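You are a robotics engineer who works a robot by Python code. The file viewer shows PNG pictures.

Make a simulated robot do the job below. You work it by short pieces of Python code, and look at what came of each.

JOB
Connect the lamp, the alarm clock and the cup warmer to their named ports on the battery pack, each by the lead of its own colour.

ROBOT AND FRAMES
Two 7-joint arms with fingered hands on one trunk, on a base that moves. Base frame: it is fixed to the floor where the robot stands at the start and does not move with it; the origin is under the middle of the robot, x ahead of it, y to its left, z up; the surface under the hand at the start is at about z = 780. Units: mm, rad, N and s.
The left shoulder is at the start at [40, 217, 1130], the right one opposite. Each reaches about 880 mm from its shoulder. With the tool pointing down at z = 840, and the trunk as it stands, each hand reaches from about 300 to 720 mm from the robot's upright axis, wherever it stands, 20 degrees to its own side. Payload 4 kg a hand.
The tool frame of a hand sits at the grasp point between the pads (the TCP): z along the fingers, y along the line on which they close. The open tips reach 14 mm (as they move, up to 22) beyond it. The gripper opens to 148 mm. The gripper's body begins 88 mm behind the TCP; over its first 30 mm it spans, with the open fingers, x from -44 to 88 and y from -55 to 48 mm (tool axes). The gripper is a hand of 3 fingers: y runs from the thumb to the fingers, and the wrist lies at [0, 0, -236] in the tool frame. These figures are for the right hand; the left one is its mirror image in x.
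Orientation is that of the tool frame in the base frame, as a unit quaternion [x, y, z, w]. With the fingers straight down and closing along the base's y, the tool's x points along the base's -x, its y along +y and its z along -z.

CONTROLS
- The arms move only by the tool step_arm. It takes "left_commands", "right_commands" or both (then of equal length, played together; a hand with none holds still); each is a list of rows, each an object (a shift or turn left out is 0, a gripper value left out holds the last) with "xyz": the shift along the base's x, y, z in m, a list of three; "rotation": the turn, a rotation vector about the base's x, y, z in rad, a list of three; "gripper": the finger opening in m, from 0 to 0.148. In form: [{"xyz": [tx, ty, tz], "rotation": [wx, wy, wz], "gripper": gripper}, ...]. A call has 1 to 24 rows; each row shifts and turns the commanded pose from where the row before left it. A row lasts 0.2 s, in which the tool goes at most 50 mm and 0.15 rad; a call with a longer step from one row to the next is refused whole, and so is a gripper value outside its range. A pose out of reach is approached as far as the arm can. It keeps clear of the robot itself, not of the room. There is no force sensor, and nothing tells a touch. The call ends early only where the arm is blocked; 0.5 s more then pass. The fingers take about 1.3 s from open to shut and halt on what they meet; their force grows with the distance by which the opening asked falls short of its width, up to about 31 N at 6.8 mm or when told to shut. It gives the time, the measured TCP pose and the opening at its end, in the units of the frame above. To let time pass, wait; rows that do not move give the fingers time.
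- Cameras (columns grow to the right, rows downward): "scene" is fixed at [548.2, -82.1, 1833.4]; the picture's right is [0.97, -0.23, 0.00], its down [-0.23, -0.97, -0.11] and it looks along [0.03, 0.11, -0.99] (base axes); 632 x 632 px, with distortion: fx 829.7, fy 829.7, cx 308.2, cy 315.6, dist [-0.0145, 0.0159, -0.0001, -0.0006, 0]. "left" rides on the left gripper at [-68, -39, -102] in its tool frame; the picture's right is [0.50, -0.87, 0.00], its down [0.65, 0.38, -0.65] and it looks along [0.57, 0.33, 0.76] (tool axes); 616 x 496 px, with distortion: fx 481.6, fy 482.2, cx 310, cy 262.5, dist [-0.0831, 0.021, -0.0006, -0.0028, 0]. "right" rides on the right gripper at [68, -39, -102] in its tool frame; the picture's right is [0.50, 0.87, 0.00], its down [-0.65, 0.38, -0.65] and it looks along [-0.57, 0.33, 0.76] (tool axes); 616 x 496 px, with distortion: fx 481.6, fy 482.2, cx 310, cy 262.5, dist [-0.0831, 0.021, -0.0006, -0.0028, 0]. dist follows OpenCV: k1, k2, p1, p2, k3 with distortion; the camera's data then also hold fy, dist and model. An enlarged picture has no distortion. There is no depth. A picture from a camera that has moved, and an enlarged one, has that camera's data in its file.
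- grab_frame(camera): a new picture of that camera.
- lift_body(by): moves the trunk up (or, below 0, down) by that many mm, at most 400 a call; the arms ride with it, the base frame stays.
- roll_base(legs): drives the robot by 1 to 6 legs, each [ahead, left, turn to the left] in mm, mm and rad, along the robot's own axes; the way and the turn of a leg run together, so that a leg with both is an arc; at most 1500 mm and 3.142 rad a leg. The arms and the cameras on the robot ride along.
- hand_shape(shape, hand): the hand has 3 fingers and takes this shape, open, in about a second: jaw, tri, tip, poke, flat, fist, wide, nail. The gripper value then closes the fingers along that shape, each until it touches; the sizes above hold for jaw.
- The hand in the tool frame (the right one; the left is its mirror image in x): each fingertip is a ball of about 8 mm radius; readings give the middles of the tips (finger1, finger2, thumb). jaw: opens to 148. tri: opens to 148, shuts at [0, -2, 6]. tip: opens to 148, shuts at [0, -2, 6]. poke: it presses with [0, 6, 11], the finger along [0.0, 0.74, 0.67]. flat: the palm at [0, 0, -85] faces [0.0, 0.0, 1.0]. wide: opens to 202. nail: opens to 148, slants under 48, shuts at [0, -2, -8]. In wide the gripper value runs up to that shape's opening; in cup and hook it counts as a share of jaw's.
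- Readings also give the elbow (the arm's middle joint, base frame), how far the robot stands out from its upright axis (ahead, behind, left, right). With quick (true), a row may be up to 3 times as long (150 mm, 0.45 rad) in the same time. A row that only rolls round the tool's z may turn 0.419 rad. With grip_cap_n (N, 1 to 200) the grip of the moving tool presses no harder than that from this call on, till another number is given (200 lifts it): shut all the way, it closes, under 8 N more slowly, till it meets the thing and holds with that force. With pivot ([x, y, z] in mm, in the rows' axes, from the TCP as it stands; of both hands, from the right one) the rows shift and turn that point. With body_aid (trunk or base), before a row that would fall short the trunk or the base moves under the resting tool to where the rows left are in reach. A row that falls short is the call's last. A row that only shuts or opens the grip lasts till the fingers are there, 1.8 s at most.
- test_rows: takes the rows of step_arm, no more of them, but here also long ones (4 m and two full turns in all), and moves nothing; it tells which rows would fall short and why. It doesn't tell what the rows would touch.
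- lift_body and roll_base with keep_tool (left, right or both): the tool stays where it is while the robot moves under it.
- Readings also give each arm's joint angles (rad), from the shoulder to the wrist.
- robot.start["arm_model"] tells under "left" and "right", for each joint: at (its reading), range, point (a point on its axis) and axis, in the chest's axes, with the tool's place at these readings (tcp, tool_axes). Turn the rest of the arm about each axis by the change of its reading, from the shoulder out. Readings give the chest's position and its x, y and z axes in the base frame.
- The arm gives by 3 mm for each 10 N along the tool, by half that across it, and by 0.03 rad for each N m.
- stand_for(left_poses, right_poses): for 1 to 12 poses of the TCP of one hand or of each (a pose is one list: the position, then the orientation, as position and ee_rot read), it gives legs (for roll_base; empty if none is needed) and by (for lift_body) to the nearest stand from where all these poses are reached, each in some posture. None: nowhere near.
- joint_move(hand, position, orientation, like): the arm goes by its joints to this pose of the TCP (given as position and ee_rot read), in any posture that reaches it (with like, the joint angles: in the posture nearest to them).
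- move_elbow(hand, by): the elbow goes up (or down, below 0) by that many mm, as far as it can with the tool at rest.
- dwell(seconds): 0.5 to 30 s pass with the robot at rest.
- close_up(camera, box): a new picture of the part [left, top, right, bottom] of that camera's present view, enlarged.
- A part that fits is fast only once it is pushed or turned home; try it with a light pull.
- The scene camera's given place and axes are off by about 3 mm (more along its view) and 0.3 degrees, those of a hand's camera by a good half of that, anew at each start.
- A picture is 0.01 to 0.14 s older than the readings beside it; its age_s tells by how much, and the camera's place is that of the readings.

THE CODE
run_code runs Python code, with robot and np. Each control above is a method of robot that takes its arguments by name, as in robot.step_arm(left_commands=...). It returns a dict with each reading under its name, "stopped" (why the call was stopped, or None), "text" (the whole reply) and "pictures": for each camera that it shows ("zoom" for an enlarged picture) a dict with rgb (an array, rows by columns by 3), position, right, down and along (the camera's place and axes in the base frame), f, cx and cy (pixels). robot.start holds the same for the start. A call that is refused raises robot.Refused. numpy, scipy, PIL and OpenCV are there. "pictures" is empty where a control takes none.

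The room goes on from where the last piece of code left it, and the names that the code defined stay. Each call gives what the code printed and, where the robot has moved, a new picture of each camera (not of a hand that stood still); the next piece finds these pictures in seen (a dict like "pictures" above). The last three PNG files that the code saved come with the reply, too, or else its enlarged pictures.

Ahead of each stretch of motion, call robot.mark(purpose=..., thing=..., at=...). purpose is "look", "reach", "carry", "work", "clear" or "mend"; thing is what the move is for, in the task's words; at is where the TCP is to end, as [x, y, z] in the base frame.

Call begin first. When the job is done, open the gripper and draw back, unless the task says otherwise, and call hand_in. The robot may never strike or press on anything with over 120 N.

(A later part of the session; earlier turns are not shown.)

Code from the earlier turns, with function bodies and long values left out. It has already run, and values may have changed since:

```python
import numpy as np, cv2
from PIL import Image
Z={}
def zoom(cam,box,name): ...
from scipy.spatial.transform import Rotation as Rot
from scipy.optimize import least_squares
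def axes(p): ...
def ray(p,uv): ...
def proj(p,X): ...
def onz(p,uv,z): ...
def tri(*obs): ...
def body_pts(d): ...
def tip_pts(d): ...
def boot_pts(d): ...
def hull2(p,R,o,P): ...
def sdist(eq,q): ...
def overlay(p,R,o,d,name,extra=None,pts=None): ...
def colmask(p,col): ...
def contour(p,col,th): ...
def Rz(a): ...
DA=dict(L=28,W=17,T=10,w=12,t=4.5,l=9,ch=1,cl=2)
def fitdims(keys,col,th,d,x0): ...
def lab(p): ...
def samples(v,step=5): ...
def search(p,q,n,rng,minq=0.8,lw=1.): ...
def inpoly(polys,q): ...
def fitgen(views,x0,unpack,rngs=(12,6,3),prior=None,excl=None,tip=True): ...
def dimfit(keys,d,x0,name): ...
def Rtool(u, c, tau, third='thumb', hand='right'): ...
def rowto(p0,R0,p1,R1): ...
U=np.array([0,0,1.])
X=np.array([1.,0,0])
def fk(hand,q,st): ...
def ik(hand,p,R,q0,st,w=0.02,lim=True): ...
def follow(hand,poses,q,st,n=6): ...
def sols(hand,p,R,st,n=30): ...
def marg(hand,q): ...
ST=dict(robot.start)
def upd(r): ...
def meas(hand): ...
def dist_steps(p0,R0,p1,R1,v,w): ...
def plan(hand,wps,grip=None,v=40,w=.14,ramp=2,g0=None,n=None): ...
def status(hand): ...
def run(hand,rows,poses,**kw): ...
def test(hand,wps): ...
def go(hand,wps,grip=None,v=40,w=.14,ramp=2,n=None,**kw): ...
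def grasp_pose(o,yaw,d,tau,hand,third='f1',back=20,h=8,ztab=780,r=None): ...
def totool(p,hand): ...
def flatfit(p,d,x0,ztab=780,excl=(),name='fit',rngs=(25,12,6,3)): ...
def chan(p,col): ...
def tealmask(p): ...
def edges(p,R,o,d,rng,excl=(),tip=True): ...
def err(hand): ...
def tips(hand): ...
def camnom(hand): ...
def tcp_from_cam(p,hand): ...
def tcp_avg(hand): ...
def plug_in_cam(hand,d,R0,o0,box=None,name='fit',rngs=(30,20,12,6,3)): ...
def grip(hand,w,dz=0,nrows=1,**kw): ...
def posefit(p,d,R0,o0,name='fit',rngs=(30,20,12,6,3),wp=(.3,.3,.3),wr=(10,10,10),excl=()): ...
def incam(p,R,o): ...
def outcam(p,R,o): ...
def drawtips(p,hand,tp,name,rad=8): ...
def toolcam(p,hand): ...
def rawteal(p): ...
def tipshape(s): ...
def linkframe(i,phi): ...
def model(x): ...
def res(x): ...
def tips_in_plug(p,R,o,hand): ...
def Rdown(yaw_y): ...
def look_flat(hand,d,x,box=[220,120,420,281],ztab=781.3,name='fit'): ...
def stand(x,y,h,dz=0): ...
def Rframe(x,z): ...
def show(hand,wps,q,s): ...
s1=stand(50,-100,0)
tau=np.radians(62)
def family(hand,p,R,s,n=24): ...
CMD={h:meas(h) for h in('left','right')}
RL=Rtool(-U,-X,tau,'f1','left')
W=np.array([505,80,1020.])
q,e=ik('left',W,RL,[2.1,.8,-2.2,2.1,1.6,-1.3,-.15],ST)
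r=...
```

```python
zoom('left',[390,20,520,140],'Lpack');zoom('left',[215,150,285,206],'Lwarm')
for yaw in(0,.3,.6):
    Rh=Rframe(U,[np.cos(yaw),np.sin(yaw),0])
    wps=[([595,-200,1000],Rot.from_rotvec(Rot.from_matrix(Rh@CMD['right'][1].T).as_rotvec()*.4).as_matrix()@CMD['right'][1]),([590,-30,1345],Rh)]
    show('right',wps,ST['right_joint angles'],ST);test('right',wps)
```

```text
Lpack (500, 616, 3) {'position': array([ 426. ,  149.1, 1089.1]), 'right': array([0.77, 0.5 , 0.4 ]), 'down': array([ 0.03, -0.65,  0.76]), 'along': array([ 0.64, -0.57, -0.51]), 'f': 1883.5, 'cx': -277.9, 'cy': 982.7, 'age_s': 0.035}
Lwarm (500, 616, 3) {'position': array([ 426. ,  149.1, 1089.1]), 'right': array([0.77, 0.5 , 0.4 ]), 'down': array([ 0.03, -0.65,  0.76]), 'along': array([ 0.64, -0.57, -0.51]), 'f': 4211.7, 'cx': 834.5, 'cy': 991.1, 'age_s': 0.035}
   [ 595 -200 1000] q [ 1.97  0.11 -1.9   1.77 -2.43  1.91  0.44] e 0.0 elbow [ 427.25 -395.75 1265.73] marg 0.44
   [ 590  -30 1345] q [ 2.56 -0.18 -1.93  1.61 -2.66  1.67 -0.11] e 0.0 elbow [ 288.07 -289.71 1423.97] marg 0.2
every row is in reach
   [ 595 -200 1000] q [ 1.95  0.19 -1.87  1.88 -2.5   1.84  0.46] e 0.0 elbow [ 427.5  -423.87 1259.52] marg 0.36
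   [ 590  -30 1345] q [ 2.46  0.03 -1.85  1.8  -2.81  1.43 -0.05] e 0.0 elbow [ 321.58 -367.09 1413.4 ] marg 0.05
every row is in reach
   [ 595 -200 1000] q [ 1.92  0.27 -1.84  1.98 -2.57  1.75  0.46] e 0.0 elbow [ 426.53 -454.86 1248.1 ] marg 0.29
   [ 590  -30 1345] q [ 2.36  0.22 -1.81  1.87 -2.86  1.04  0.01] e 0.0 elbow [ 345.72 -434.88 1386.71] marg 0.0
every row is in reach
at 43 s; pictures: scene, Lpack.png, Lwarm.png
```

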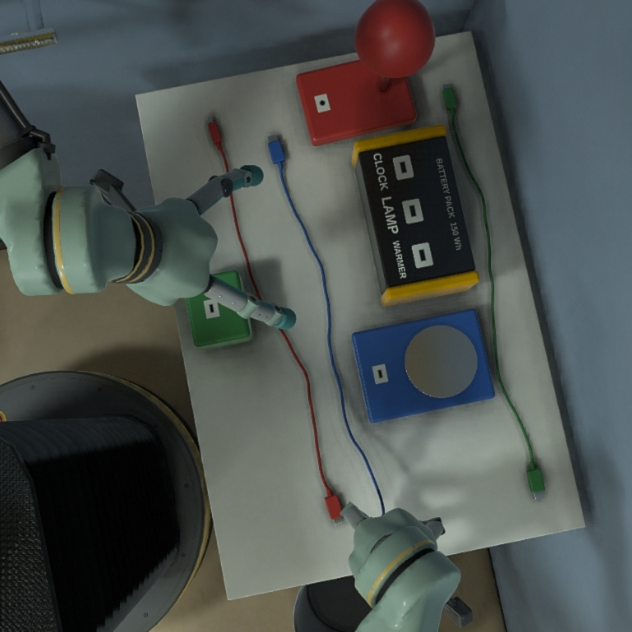

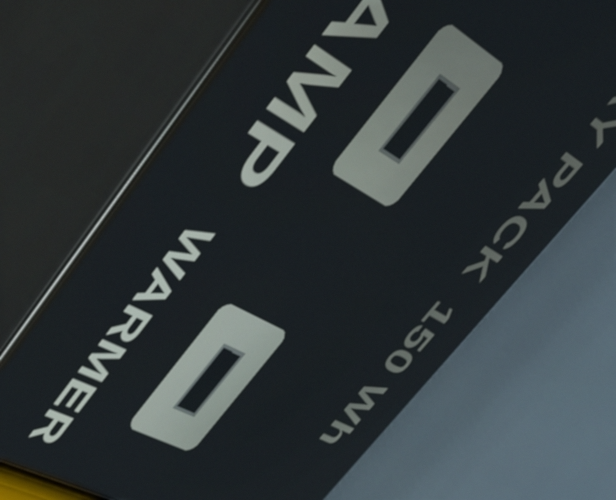

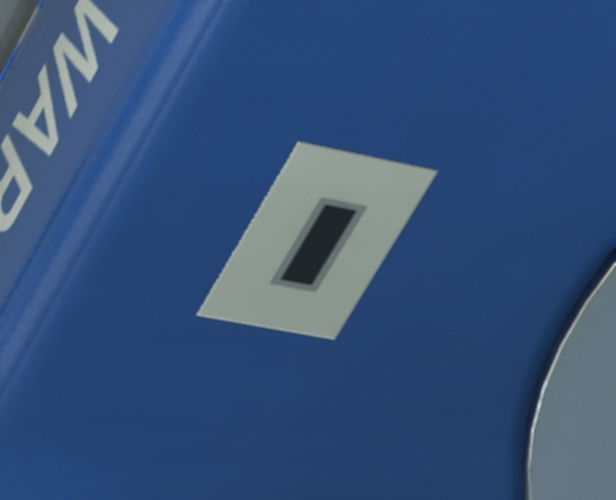

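```python
def go2(wl,wr,gl=None,gr=None,v=40,w=.14,ramp=2,**kw):
    n=max(len(plan('left',wl,None,v,w,ramp)[0]),len(plan('right',wr,None,v,w,ramp)[0]))
    a,pa=plan('left',wl,gl,v,w,ramp,n=n);b,pb=plan('right',wr,gr,v,w,ramp,n=n)
    nc=int(np.ceil(n/24));k=int(np.ceil(n/nc))
    for i in range(0,n,k):
        r=upd(robot.step_arm(left_commands=a[i:i+k],right_commands=b[i:i+k],**kw))
        CMD['left']=pa[min(i+k,n)];CMD['right']=pb[min(i+k,n)]
        if r['stopped'] or 'short' in r['text']:
            print('STOP',r['stopped'],r['text']);status('left');status('right')
            for h in CMD:CMD[h]=meas(h)
            return None
    status('left');status('right');return r
def slerp(R0,R1,f): return Rot.from_rotvec(Rot.from_matrix(R1@R0.T).as_rotvec()*f).as_matrix()@R0
Rh=Rframe(U,[np.cos(.1),np.sin(.1),0])
wr=[([595,-190,1000],slerp(CMD['right'][1],Rh,.4)),([585,-30,1345],Rh)]
wl=[([495,-10,925],RL)]
show('left',wl,ST['left_joint angles'],ST)
if test('left',wl) and test('right',wr):
    robot.mark(purpose='carry',thing="blue lead",at=[585.,-30.,1345.])
    r=go2(wl,wr,gl=56,v=35)
```

```text
[495 -10 925] q [ 2.03  0.62 -2.15  2.38  1.5  -1.41  0.17] e 0.0 elbow [ 371.77  240.62 1256.18] marg 0.13
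every row is in reach
every row is in reach
left pos [495.9 -10.9 924.9] err [ 0.9 -0.9 -0.1] rot err [-0.88 -0.29 -2.07] mrad w 55.2 tips [[-30.9, 18.5, 5.1], [31.5, 18.6, 5.6], [0.4, -36.9, 5.6]] 
  q [2.042, 0.623, -2.149, 2.396, 1.506, -1.417, 0.176] elbow [368.9, 241.5, 1259.3] t 47.8
right pos [ 585.   -33.1 1344.8] err [ 0.  -3.1 -0.2] rot err [ 2.83  0.14 -0.93] mrad w 17.2 tips [[13.1, 6.8, -9.3], [-11.4, 7.1, -9.5], [-0.5, -17.0, -8.8]] 
  q [2.553, -0.106, -1.892, 1.709, -2.712, 1.618, -0.087] elbow [292.5, -323.0, 1427.7] t 47.8
at 48 s; pictures: scene, right, left
```

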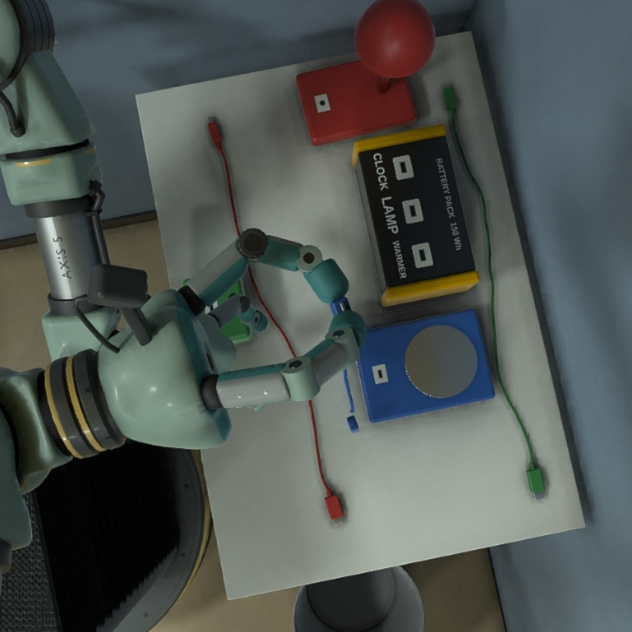

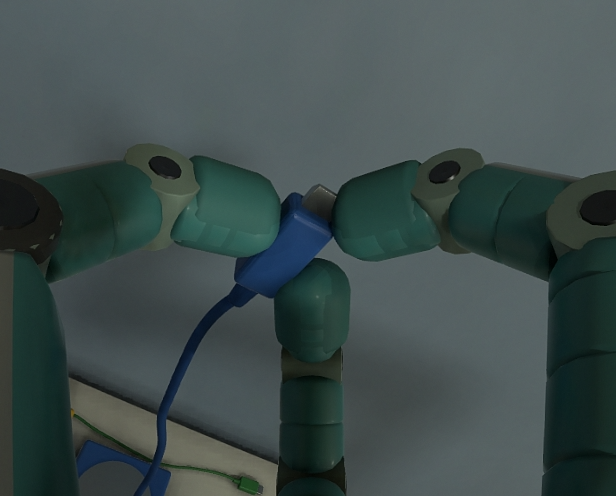

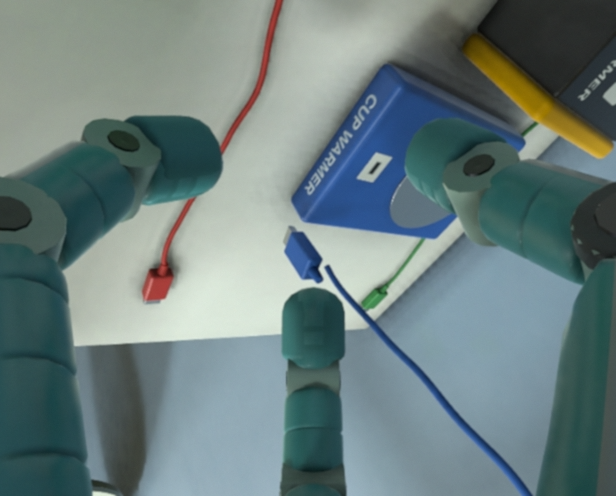

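```python
ims=[]
for i in range(6):
    r=upd(robot.dwell(seconds=.5))
    p=robot.grab_frame(camera='left')['pictures']['left'];ims.append(p['rgb'][100:400,180:460]);print(ST['clock'])
Image.fromarray(np.vstack([np.hstack(ims[:3]),np.hstack(ims[3:])])).save('sw.png')
```

```text
50.9
51.6
52.5
53.2
53.9
54.4
at 54 s; pictures: scene, sw.png
```

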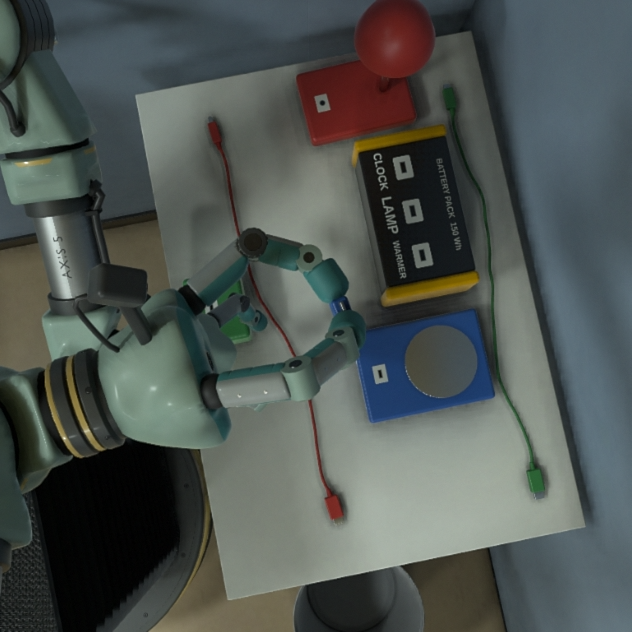

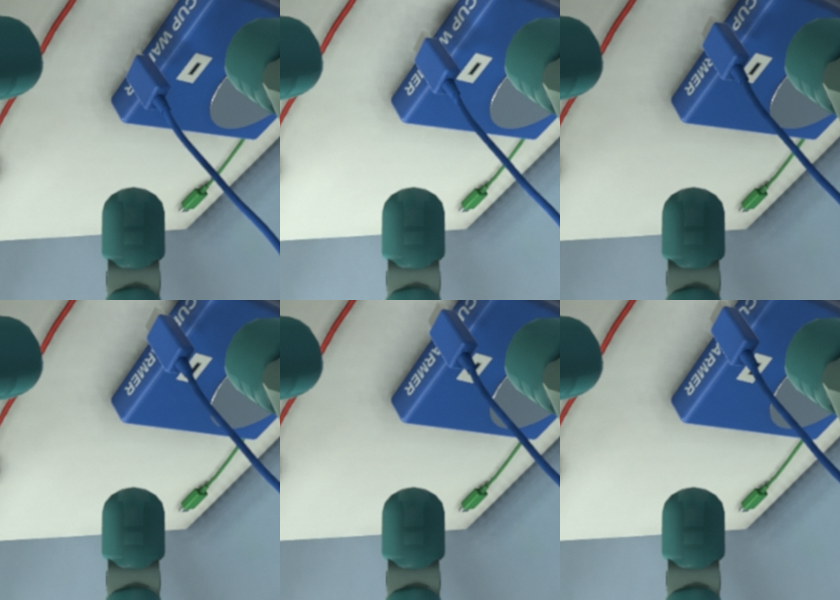

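```python
r=upd(robot.dwell(seconds=1.5))
zoom('left',[310,85,410,166+10],'h1')
r=upd(robot.dwell(seconds=.5))
zoom('left',[310,85,410,166+10],'h2')
zoom('right',[0,250,300,496],'h3')
```

```text
h1 (500, 616, 3) {'position': array([413.7,  57.3, 997.5]), 'right': array([0.77, 0.5 , 0.41]), 'down': array([ 0.02, -0.65,  0.76]), 'along': array([ 0.64, -0.57, -0.51]), 'f': 2581.3, 'cx': 35.1, 'cy': 964.4, 'age_s': 0.038}
h2 (500, 616, 3) {'position': array([413.8,  57.3, 997.5]), 'right': array([0.77, 0.5 , 0.41]), 'down': array([ 0.02, -0.65,  0.76]), 'along': array([ 0.64, -0.57, -0.51]), 'f': 2581.3, 'cx': 35.1, 'cy': 964.4, 'age_s': 0.014}
h3 (500, 616, 3) {'position': array([ 479.9,   -2. , 1411.7]), 'right': array([ 0.09, -0.86,  0.5 ]), 'down': array([-0.61, -0.44, -0.66]), 'along': array([ 0.78, -0.25, -0.57]), 'f': 937.2, 'cx': 632.4, 'cy': 24.7, 'age_s': 0.043}
at 56 s; pictures: scene, h1.png, h2.png, h3.png
```

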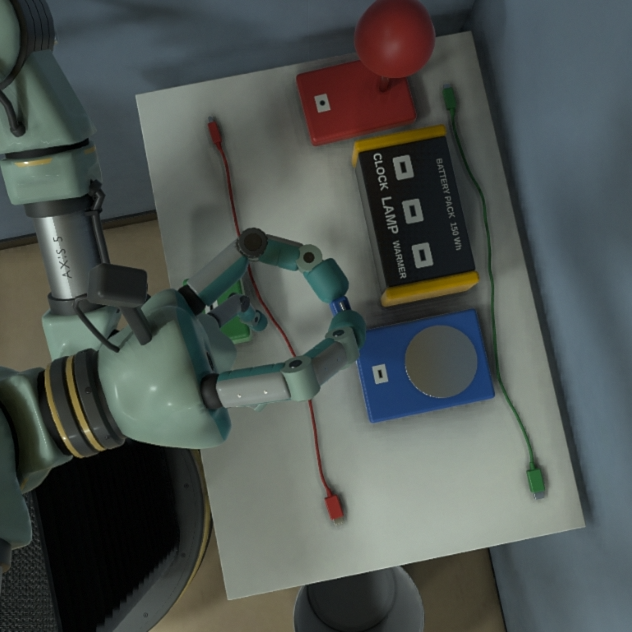

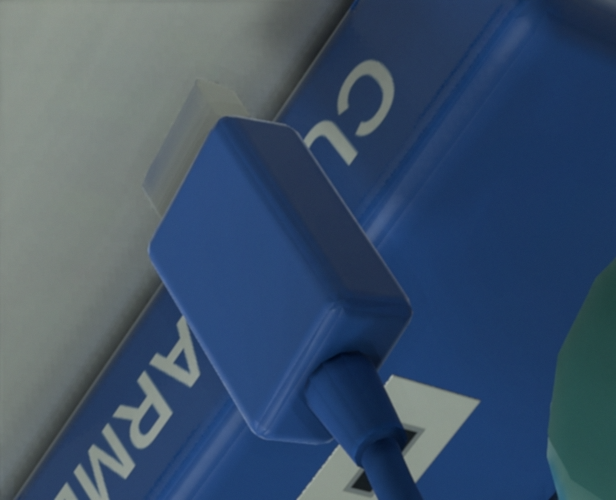

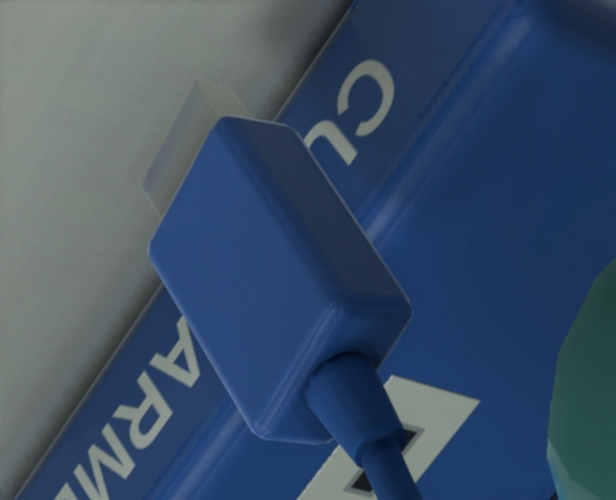

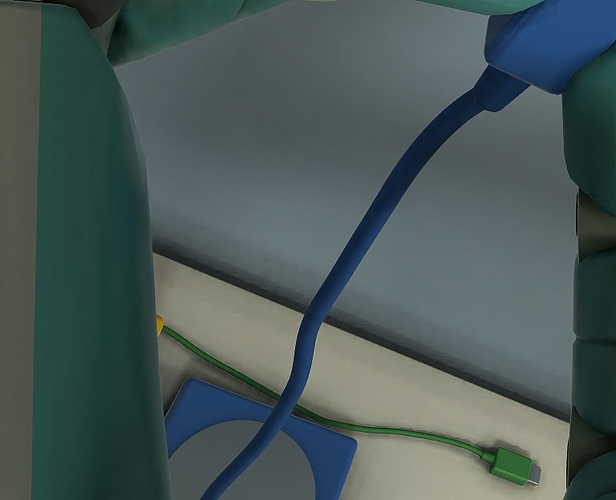

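```python
def Rhang(yaw): # plug pointing down, its face normal c at this azimuth
    c=np.array([np.cos(yaw),np.sin(yaw),0]);return np.c_[-U,np.cross(c,-U),c]
def manfit(obs,d,R0,o0,name='fit',wp=(.02,.02,.02),wr=(1,1,1)):
    un=lambda x:(R0@Rot.from_rotvec(x[3:]/100).as_matrix(),np.array(o0)+R0@x[:3])
    def res(x):
        R,o=un(x);out=[]
        for p,B,T in obs:
            if len(B):out.append(sdist(hull2(p,R,o,body_pts(d))[1],np.array(B,float)))
            if len(T):out.append(sdist(hull2(p,R,o,tip_pts(d))[1],np.array(T,float)))
        return np.r_[np.concatenate(out),x[:3]*wp,x[3:]/100*wr]
    f=least_squares(res,np.zeros(6));f=least_squares(res,f.x,loss='soft_l1');R,o=un(f.x)
    sd=np.sqrt(np.diag(np.linalg.pinv(f.jac.T@f.jac)))
    print('o',o,'axis',R[:,0],'c',R[:,2],'yaw c deg',np.degrees(np.arctan2(R[1,2],R[0,2])).round(1),'rms',np.sqrt((f.fun**2).mean()).round(2),'sd',sd)
    ims=[overlay(p,R,o,d,None,pts=list(B)+list(T)) for p,B,T in obs];h=min(i.shape[0] for i in ims)
    Image.fromarray(np.hstack([cv2.resize(i,None,fx=h/i.shape[0],fy=h/i.shape[0]) for i in ims])).save(name+'.png');return R,o
bA=dict(DA,col='b')
B=[(240,119),(270,122),(320,167),(360,228),(395,283),(400,333),(388,353),(315,443),(285,440),(235,398),(195,330),(165,280),(160,225),(185,180),(208,138)]
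T=[(199,80),(226,86),(242,108),(144,186),(158,212),(170,130)]
ob1=(Z['h2'],B,T)
Rp,op=manfit([ob1],bA,Rhang(np.pi),[580,-40,830])
```

```text
o [587.15 -27.12 818.57] axis [ 0.02  0.06 -1.  ] c [-0.99 -0.14 -0.03] yaw c deg -172.0 rms 1.56 sd [0.66 0.31 0.6  1.46 0.89 0.64]
at 56 s; pictures: fit.png
```

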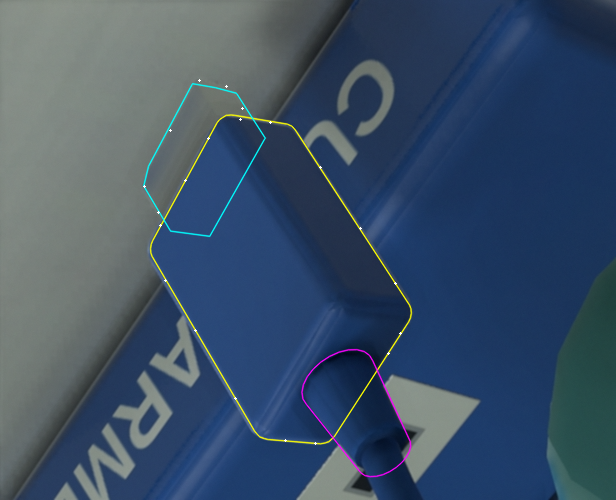

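```python
def chuck_pose(Rp,op,hand,tau,a0=-18.5,third='f1'):
    u=Rp[:,0];c=Rp[:,2];R=Rtool(u,c,tau,third,hand)
    return op+a0*u+1.0*c-6*R[:,2],R
pg,Rg=chuck_pose(Rp,op,'left',tau)
pre=pg+30*Rp[:,2]+[0,0,8];print(pg,pre)
robot.mark(purpose='reach',thing="blue lead's large plug",at=[float(a) for a in pg])
if test('left',[(pre,Rg),(pg,Rg)]):
    r=go('left',[(pre,Rg)],v=30)
    pl=robot.grab_frame(camera='left')['pictures']['left']
def zoom_at(cam,X,half,name):
    p=robot.grab_frame(camera=cam)['pictures'][cam];u,v=proj(p,X)[0];H,W_=p['rgb'].shape[:2];hv=half*H/W_
    u=np.clip(u,half,W_-half);v=np.clip(v,hv,H-hv)
    z=robot.close_up(camera=cam,box=[int(u-half),int(v-hv),int(u+half),int(v+hv)])['pictures']['zoom'];Z[name]=z
    Image.fromarray(z['rgb']).save(name+'.png');return z
z=zoom_at('left',op-12*Rp[:,0],85,'h4');overlay(z,Rp,op,bA,'fit');
```

```text
[582.88 -29.   842.22] [553.19 -33.19 849.36]
every row is in reach
left pos [551.6 -33.9 849. ] err [-1.59 -0.71 -0.36] rot err [-1.27 -1.18 -2.56] mrad w 55.3 tips [[-30.9, 18.5, 5.1], [31.5, 18.6, 5.6], [0.4, -36.9, 5.6]] 
  q [1.838, 0.422, -2.196, 2.124, 1.405, -1.456, 0.323] elbow [418.0, 173.8, 1204.9] t 58.2
at 58 s; pictures: scene, left, h4.png, fit.png
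```

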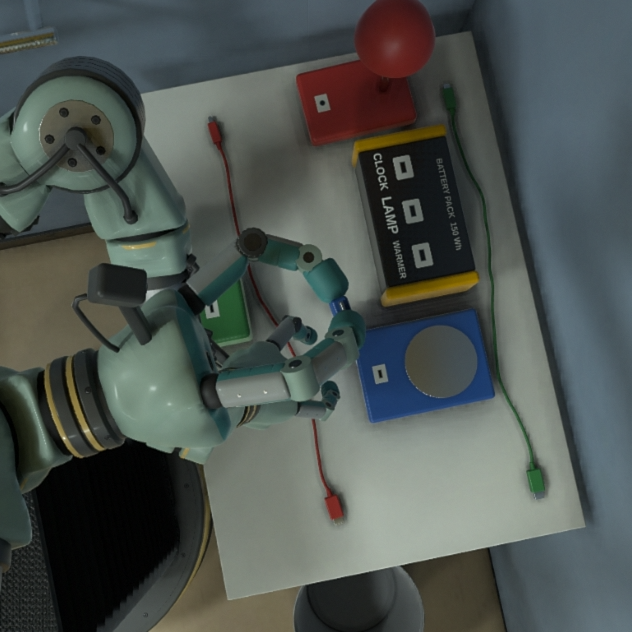

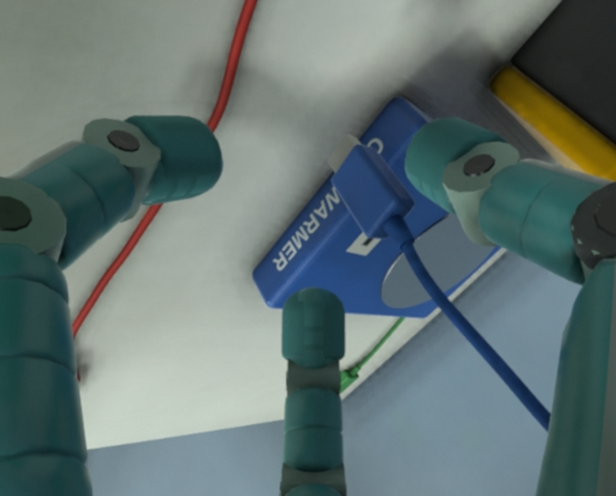

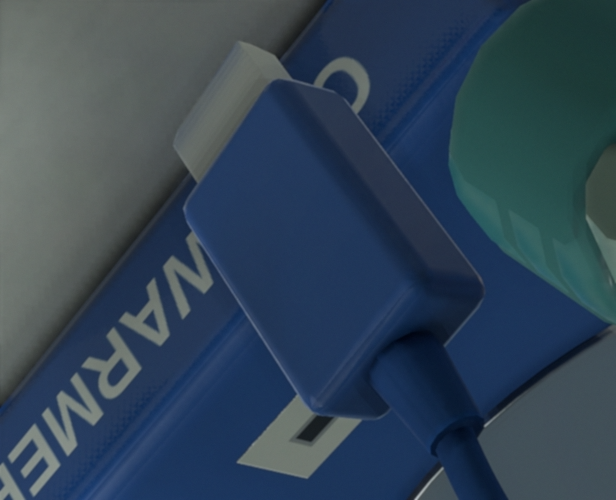

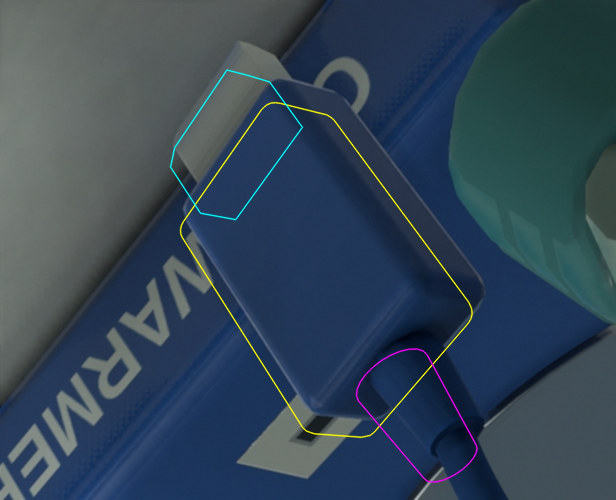

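```python
B=[(290,80),(320,87),(360,119),(400,172),(450,241),(478,280),(470,316),(452,337),(372,419),(335,417),(295,388),(250,318),(205,247),(192,196),(225,148),(262,94)]
T=[(242,41),(270,54),(285,72),(174,147),(190,175),(205,92)]
Rp,op=manfit([(Z['h4'],B,T)],bA,Rp,op)
def delta_to(hand,p,Rp,op,tau,a0=-18.5,third='f1'):
    # target in commanded terms, from the plug as this picture sees it (cancels reading noise)
    t,R=tcp_from_cam(p,hand);pg,Rg=chuck_pose(Rp,op,hand,tau,a0,third)
    return CMD[hand][0]+pg-t,Rg@R.T@CMD[hand][1]
pg,Rg=delta_to('left',Z['h4'],Rp,op,tau);print(pg)
r=go('left',[(pg,Rg)],v=12,ramp=1)
z=zoom_at('left',op-12*Rp[:,0],100,'h5');overlay(z,Rp,op,bA,'fit');
```

```text
o [584.38 -24.33 819.84] axis [ 0.02  0.06 -1.  ] c [-0.99 -0.14 -0.03] yaw c deg -171.9 rms 1.72 sd [0.35 0.19 0.34 1.61 1.07 0.65]
[580.6  -24.46 842.97]
left pos [580.3 -25.3 842.3] err [-0.3  -0.84 -0.67] rot err [-0.87 -1.87 -0.27] mrad w 55.3 tips [[-30.9, 18.5, 5.1], [31.5, 18.6, 5.6], [0.4, -36.9, 5.6]] 
  q [1.81, 0.438, -2.189, 2.026, 1.388, -1.41, 0.223] elbow [421.4, 178.8, 1196.7] t 59.5
at 59 s; pictures: scene, left, h5.png, fit.png
```

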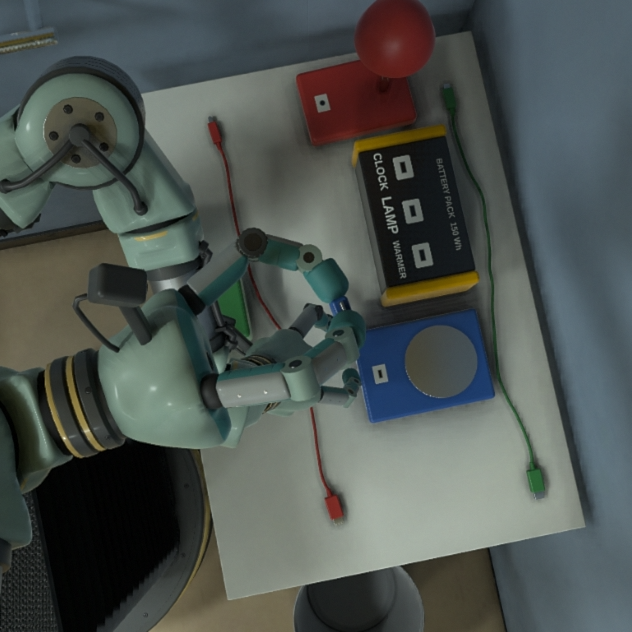

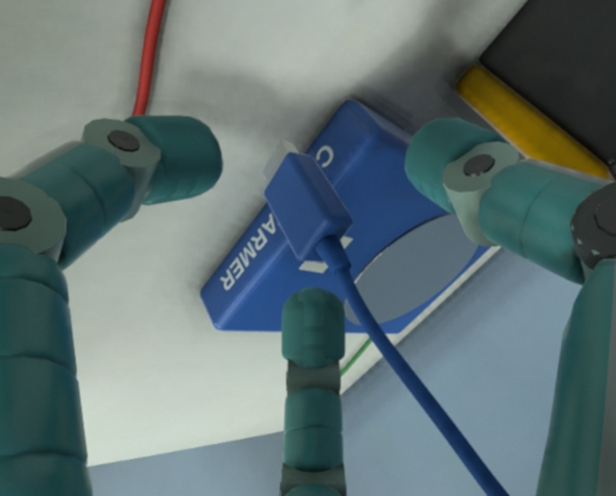

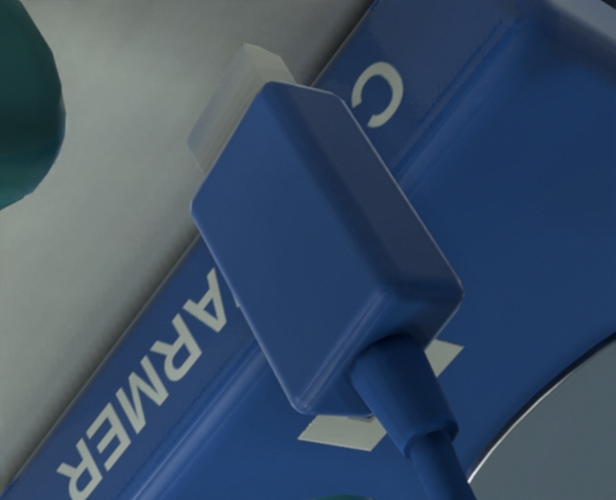

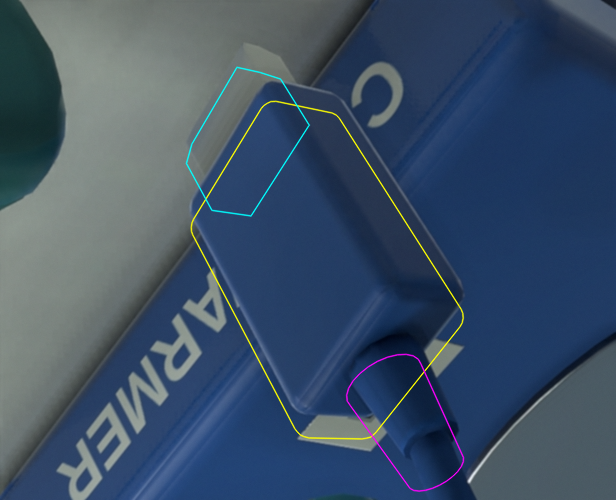

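```python
B=[(285,83),(325,91),(360,130),(400,191),(440,252),(458,280),(450,316),(435,337),(360,417),(320,415),(280,380),(240,305),(205,240),(198,192),(225,147),(255,97)]
T=[(247,45),(275,55),(292,76),(189,146),(202,172),(215,97)]
Rp,op=manfit([(Z['h5'],B,T)],bA,Rp,op)
print(tips_in_plug(Z['h5'],Rp,op,'left'))
pg,Rg=delta_to('left',Z['h5'],Rp,op,tau);print(pg-CMD['left'][0])
drawtips(Z['h5'],'left',ST['left_fingertips'],'t1');
zoom('left',[110,70,510,392],'h6');drawtips(Z['h6'],'left',ST['left_fingertips'],'t1');
```

```text
o [584.11 -22.87 818.63] axis [ 0.03  0.06 -1.  ] c [-0.99 -0.14 -0.04] yaw c deg -172.0 rms 1.46 sd [0.29 0.2  0.25 1.26 0.82 0.63]
[[ -2.32   1.82  32.25]
 [-26.98  32.98 -15.87]
 [-27.58 -30.64 -16.3 ]]
[-1.19  1.03  0.18]
h6 (500, 616, 3) {'position': array([487.5,  24.9, 914.6]), 'right': array([0.67, 0.58, 0.46]), 'down': array([ 0.1 , -0.69,  0.72]), 'along': array([ 0.73, -0.44, -0.52]), 'f': 722.3, 'cx': 306.4, 'cy': 299.2, 'age_s': 0.017}
at 59 s; pictures: fit.png, h6.png, t1.png
```

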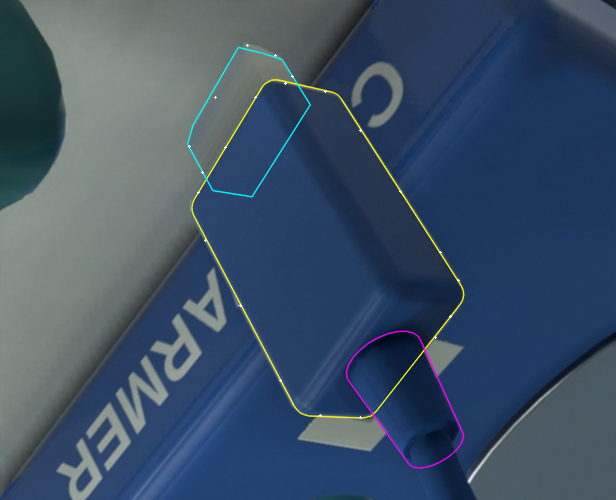

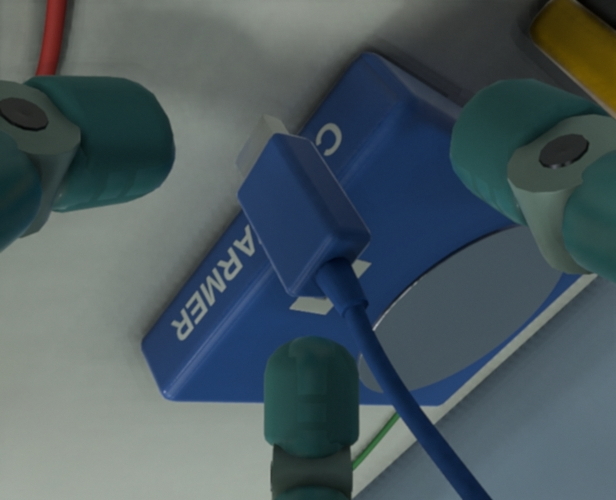

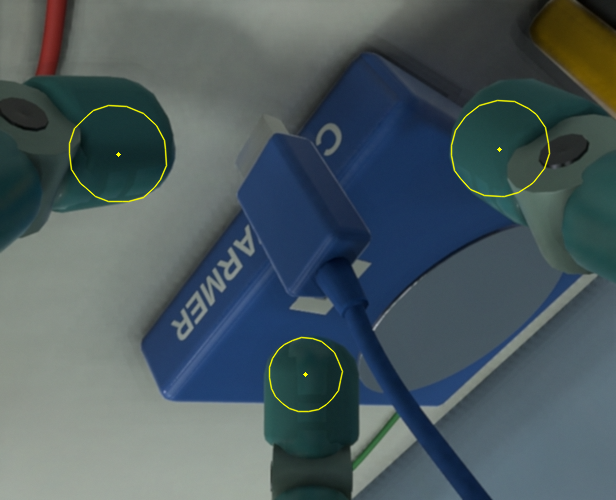

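```python
r=grip('left',0,grip_cap_n=12)
r=upd(robot.dwell(seconds=.5));status('left')
z=zoom_at('left',op-12*Rp[:,0],100,'h7');overlay(z,Rp,op,bA,'fit');
```

```text
left pos [580.2 -25.  842.8] err [-0.4  -0.54 -0.17] rot err [-0.87 -1.87 -0.27] mrad w 0.0 tips [[-11.6, 5.8, 7.5], [11.6, 5.8, 6.1], [-0.3, -4.9, 6.3]] 
  q [1.812, 0.438, -2.189, 2.026, 1.389, -1.41, 0.222] elbow [420.3, 177.5, 1195.8] t 61.7
left pos [580.3 -25.  842.8] err [-0.3  -0.54 -0.17] rot err [-0.87 -1.87 -0.27] mrad w 1.8 tips [[-10.4, 5.1, 4.1], [10.0, 4.4, 5.5], [-0.1, -2.3, 5.2]] 
  q [1.812, 0.438, -2.189, 2.026, 1.389, -1.41, 0.222] elbow [420.3, 177.5, 1195.8] t 62.3
at 63 s; pictures: scene, left, h7.png, fit.png
```

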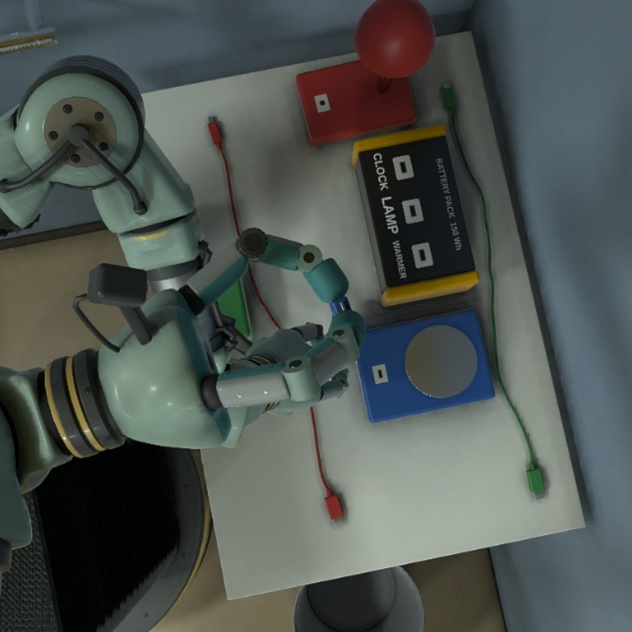

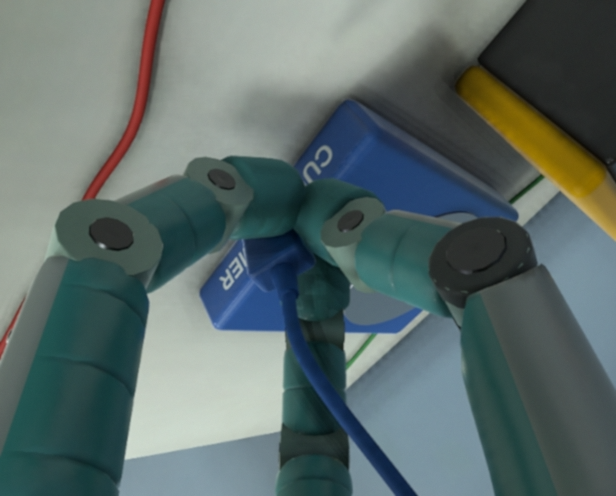

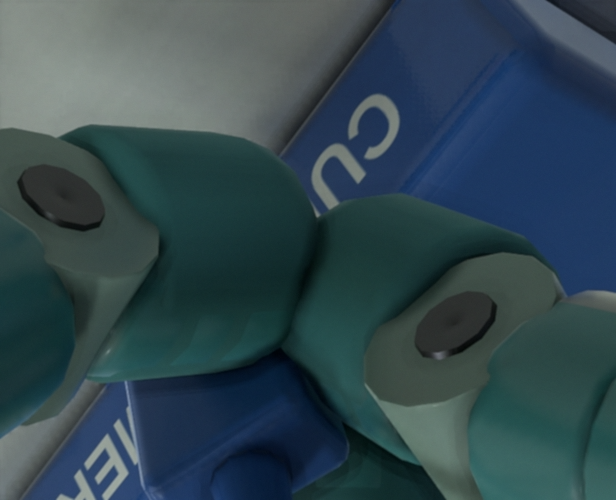

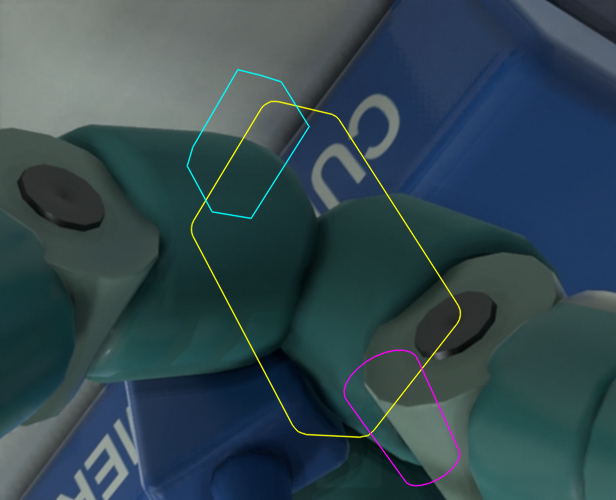

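```python
r=upd(robot.dwell(seconds=.5));status('left')
zoom('left',[215,205,365,326],'h8')
zoom('scene',[290,330,380,420],'h9')
```

```text
left pos [580.2 -25.  842.8] err [-0.4  -0.54 -0.17] rot err [-0.87 -1.87 -0.27] mrad w 2.1 tips [[-10.4, 5.1, 4.1], [10.0, 4.4, 5.5], [-0.1, -2.3, 5.2]] 
  q [1.812, 0.438, -2.189, 2.026, 1.389, -1.41, 0.222] elbow [420.3, 177.5, 1195.8] t 63.2
h8 (500, 616, 3) {'position': array([487.2,  24.6, 916.1]), 'right': array([0.67, 0.58, 0.46]), 'down': array([ 0.1 , -0.69,  0.72]), 'along': array([ 0.73, -0.44, -0.52]), 'f': 1971.6, 'cx': 389.9, 'cy': 237.9, 'age_s': 0.047}
h9 (632, 632, 3) {'position': array([ 548.2,  -82.1, 1833.4]), 'right': array([ 0.97, -0.23,  0.  ]), 'down': array([-0.23, -0.97, -0.11]), 'along': array([ 0.03,  0.11, -0.99]), 'f': 5826.4, 'cx': 127.7, 'cy': -101.3, 'age_s': 0.026}
at 63 s; pictures: scene, h8.png, h9.png
```

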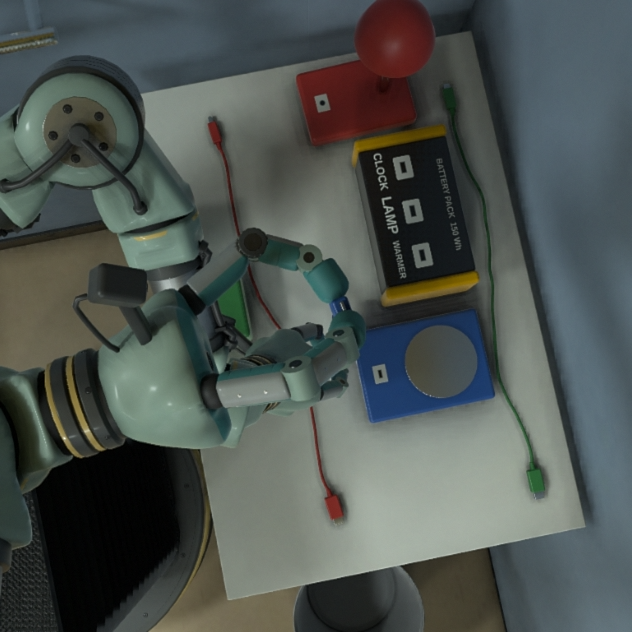

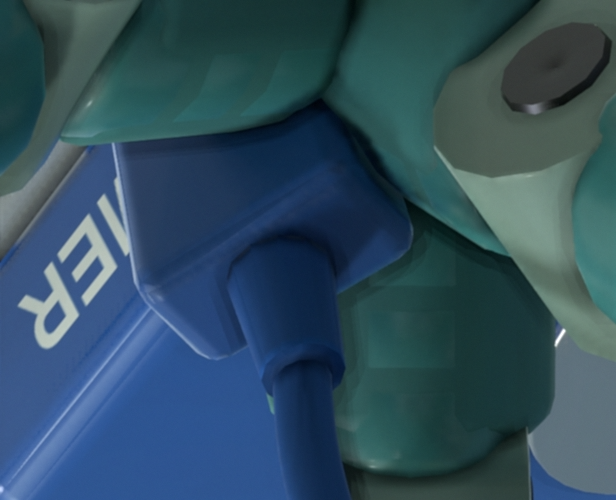

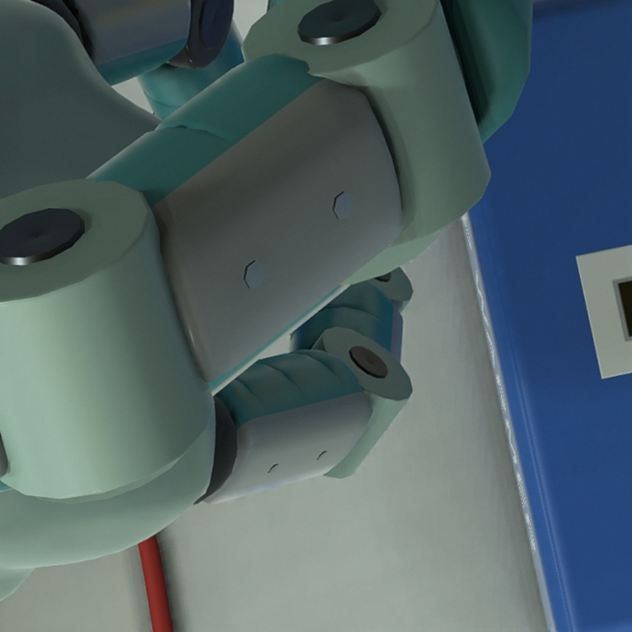

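```python
def pnp(p,P3,uv,R0,o0):
    un=lambda x:(R0@Rot.from_rotvec(x[3:]).as_matrix(),o0+x[:3])
    f=least_squares(lambda x:(proj(p,np.array(P3)@un(x)[0].T+un(x)[1])-uv).ravel(),np.zeros(6));print('pnp rms',np.sqrt((f.fun**2).mean()));return un(f.x)
L=27.9;k=.6
P3=[[-L+k,8.45-k,4.65-k],[-L+k,8.45-k,-4.65+k],[-L+k,-8.45+k,-4.65+k],[-L+k,-8.45+k,4.65-k],[-L-9,0,0]]
R1,o1=pnp(Z['h8'],P3,np.array([(145,293),(212,355),(410,238),(335,180),(302,385)]),Rp,op)
B=[(116,150),(128,225),(137,285),(165,325),(205,356),(350,287),(385,268),(410,248),(412,220)]
R1,o1=manfit([(Z['h8'],B,[])],bA,R1,o1,wp=(.3,.3,.3),wr=(20,20,20))
print(tips_in_plug(Z['h8'],R1,o1,'left'))
t,R=tcp_from_cam(Z['h8'],'left');print('in tool',R.T@(o1-t),R.T@R1)
```

```text
pnp rms 3.03427802762957
o [582.99 -34.12 822.41] axis [ 0.29  0.08 -0.95] c [-0.91  0.33 -0.24] yaw c deg 159.8 rms 0.49 sd [0.39 0.45 0.66 1.84 2.12 1.43]
[[-13.67  -6.4    9.5 ]
 [-16.11  -5.83 -10.8 ]
 [-15.38 -13.14  -1.16]]
in tool [-3.13 12.67 18.52] [[-0.18  0.07 -0.98]
 [ 0.12  0.99  0.05]
 [ 0.98 -0.11 -0.19]]
at 63 s; pictures: fit.png
```

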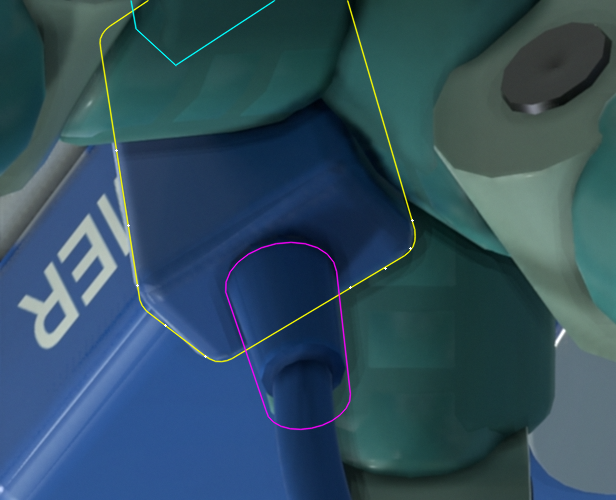

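```python
PinT={'left':(R.T@R1,R.T@(o1-t))}
RR=Rtool(-U,-X,tau,'f1','right');RLn=CMD['left'][1]
wl=[([575,70,1000],RLn),([570,70,1150],RLn),([565,-20,1250],RLn)]
wr=[([610,-200,1220],slerp(Rh,RR,.4)),([610,-200,1030],slerp(Rh,RR,.8)),([590,-60,910],RR)]
show('left',wl,ST['left_joint angles'],ST);show('right',wr,ST['right_joint angles'],ST)
test('left',wl);test('right',wr)
def check2(wl,wr,v=40,w=.14):
    n=max(len(plan('left',wl,None,v,w)[0]),len(plan('right',wr,None,v,w)[0]))
    pa=plan('left',wl,None,v,w,n=n)[1];pb=plan('right',wr,None,v,w,n=n)[1]
    ql,qr=np.array(ST['left_joint angles']),np.array(ST['right_joint angles']);out=[]
    for a,b in zip(pa,pb):
        ql,el=ik('left',*a,ql,ST);qr,er=ik('right',*b,qr,ST)
        def chain(h,q):
            p,R,P,_=fk(h,q,ST);K=[P[3],P[5],p-60*R[:,2]]
            return np.vstack([np.linspace(K[i],K[i+1],8) for i in range(2)]+[[p]]),P[3]
        A,ea=chain('left',ql);Bc,eb=chain('right',qr)
        out.append([np.linalg.norm(a[0]-b[0]),np.linalg.norm(A[:,None]-Bc[None],axis=2).min(),ea[1],ea[2],el,er,marg('left',ql),marg('right',qr)])
    out=np.array(out);print('rows',n,'tcp dist',out[:,0].round(0),'\nmin arm gap',out[:,1].min(),'max left elbow y',out[:,2].max(),'ik err',out[:,4:6].max(0),'margins',out[:,6:].min(0))
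check2(wl,wr)
```

```text
[ 575   70 1000] q [ 2.18  0.74 -2.14  2.09  1.76 -1.44 -0.2 ] e 0.0 elbow [ 329.36  275.54 1282.2 ] marg 0.42
   [ 570   70 1150] q [ 2.45  0.69 -2.07  1.88  2.2  -1.62 -0.41] e 0.0 elbow [ 284.23  262.23 1352.2 ] marg 0.49
   [ 565  -20 1250] q [ 2.57  0.41 -2.02  1.59  2.5  -1.75 -0.42] e 0.0 elbow [ 282.53  171.22 1414.5 ] marg 0.37
   [ 610 -200 1220] q [ 2.33  0.08 -1.9   1.84 -2.73  2.1   0.61] e 0.0 elbow [ 357.3  -385.47 1378.  ] marg 0.13
   [ 610 -200 1030] q [ 1.8   0.19 -1.6   1.75 -2.78  2.22  1.35] e 0.0 elbow [ 440.21 -421.86 1215.09] marg 0.08
   [590 -60 910] q [ 1.45 -0.05 -1.47  1.52 -2.86  2.03  1.88] e 0.0 elbow [ 446.2  -336.32 1093.68] marg 0.0
left hand would fall short: row 2, 3 (row 2: the arm would meet the other arm; short by 37.0 mm and 0.0 rad; the last pose is in reach with the trunk moved by -50.0 mm; with body_aid the robot looks for a place from which the rows are in reach)
right hand would fall short: row 3 (row 3: the arm would meet the other arm; short by 73.0 mm and 0.209 rad; the last pose is in reach with the trunk moved by -150.0 mm; with body_aid the robot looks for a place from which the rows are in reach)
rows 23 tcp dist [502. 491. 469. 439. 412. 389. 370. 358. 351. 350. 327. 305. 287. 276. 273. 277. 288. 290. 280. 278. 289. 311. 332. 343.] 
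min arm gap 145.87200687690472 max left elbow y 275.1654149754463 ik err [0. 0.] margins [0.37 0.  ]
at 63 s; pictures: scene
```

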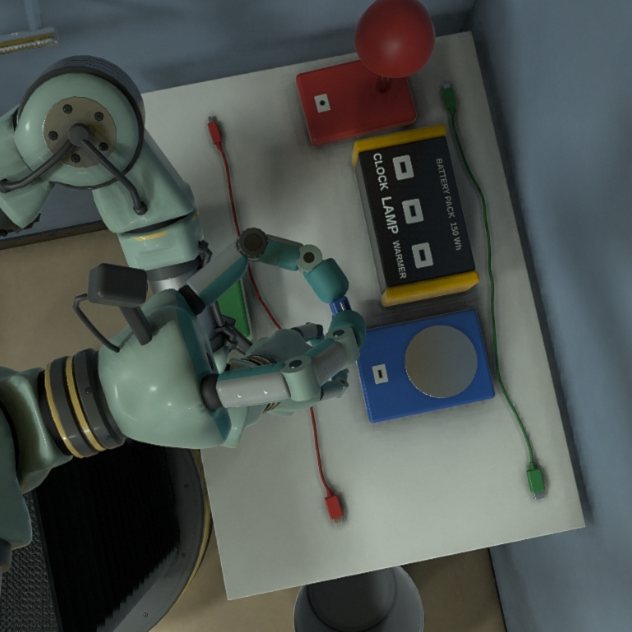

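```python
def test2(wl,wr,v=40,w=.14):
    n=max(len(plan('left',wl,None,v,w)[0]),len(plan('right',wr,None,v,w)[0]))
    pa=plan('left',wl,None,v,w,n=n)[1];pb=plan('right',wr,None,v,w,n=n)[1]
    idx=np.unique(np.linspace(0,n,min(n,24)+1).round().astype(int))
    r=robot.test_rows(left_commands=[rowto(*pa[i],*pa[j]) for i,j in zip(idx,idx[1:])],right_commands=[rowto(*pb[i],*pb[j]) for i,j in zip(idx,idx[1:])])
    print([l for l in r['text'].split('\n') if 'fingertips' not in l]);return 'fall short' not in r['text']
wl=[([580,50,980],RLn),([575,40,1150],RLn),([560,-95,1250],RLn)]
wr=[([610,-220,1230],slerp(Rh,RR,.4)),([610,-250,1030],slerp(Rh,RR,.8)),([585,-135,910],RR)]
show('right',wr,ST['right_joint angles'],ST);check2(wl,wr)
if test2(wl,wr):
    robot.mark(purpose='carry',thing="blue lead, to hang its small plug for the regrip",at=[585.,-135.,910.])
    r=go2(wl,wr,v=35)
```

```text
[ 610 -220 1230] q [ 2.35  0.14 -1.9   1.88 -2.73  2.08  0.59] e 0.0 elbow [ 352.17 -406.17 1382.67] marg 0.14
   [ 610 -250 1030] q [ 1.81  0.32 -1.61  1.86 -2.77  2.2   1.34] e 0.0 elbow [ 431.75 -470.78 1214.66] marg 0.09
   [ 585 -135  910] q [ 1.45  0.16 -1.46  1.75 -2.86  2.06  1.88] e 0.0 elbow [ 448.13 -411.79 1090.79] marg 0.0
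rows 22 tcp dist [502. 490. 468. 436. 409. 387. 371. 361. 350. 339. 313. 294. 282. 280. 285. 283. 284. 286. 280. 289. 311. 331. 343.] 
min arm gap 146.016702138258 max left elbow y 257.30385121526444 ik err [0. 0.] margins [0.32 0.  ]
['every row is in reach']
left pos [ 560.   -96.5 1249.7] err [ 0.  -1.5 -0.3] rot err [ 2.92 -2.62  0.67] mrad w 1.1 tips [[-10.4, 5.1, 4.1], [10.0, 4.4, 5.5], [-0.3, -1.1, 5.1]] 
  q [2.569, 0.25, -1.984, 1.536, 2.541, -1.735, -0.328] elbow [289.0, 109.0, 1430.2] t 68.8
right pos [ 585.5 -136.3  909.1] err [ 0.5 -1.3 -0.9] rot err [2.75 0.21 2.54] mrad w 17.2 tips [[13.1, 6.8, -9.3], [-11.4, 7.1, -9.5], [-0.5, -17.0, -8.8]] 
  q [1.607, 0.159, -1.662, 1.772, -2.62, 1.824, 2.122] elbow [451.4, -413.1, 1144.5] t 68.8
at 69 s; pictures: scene, right, left
```

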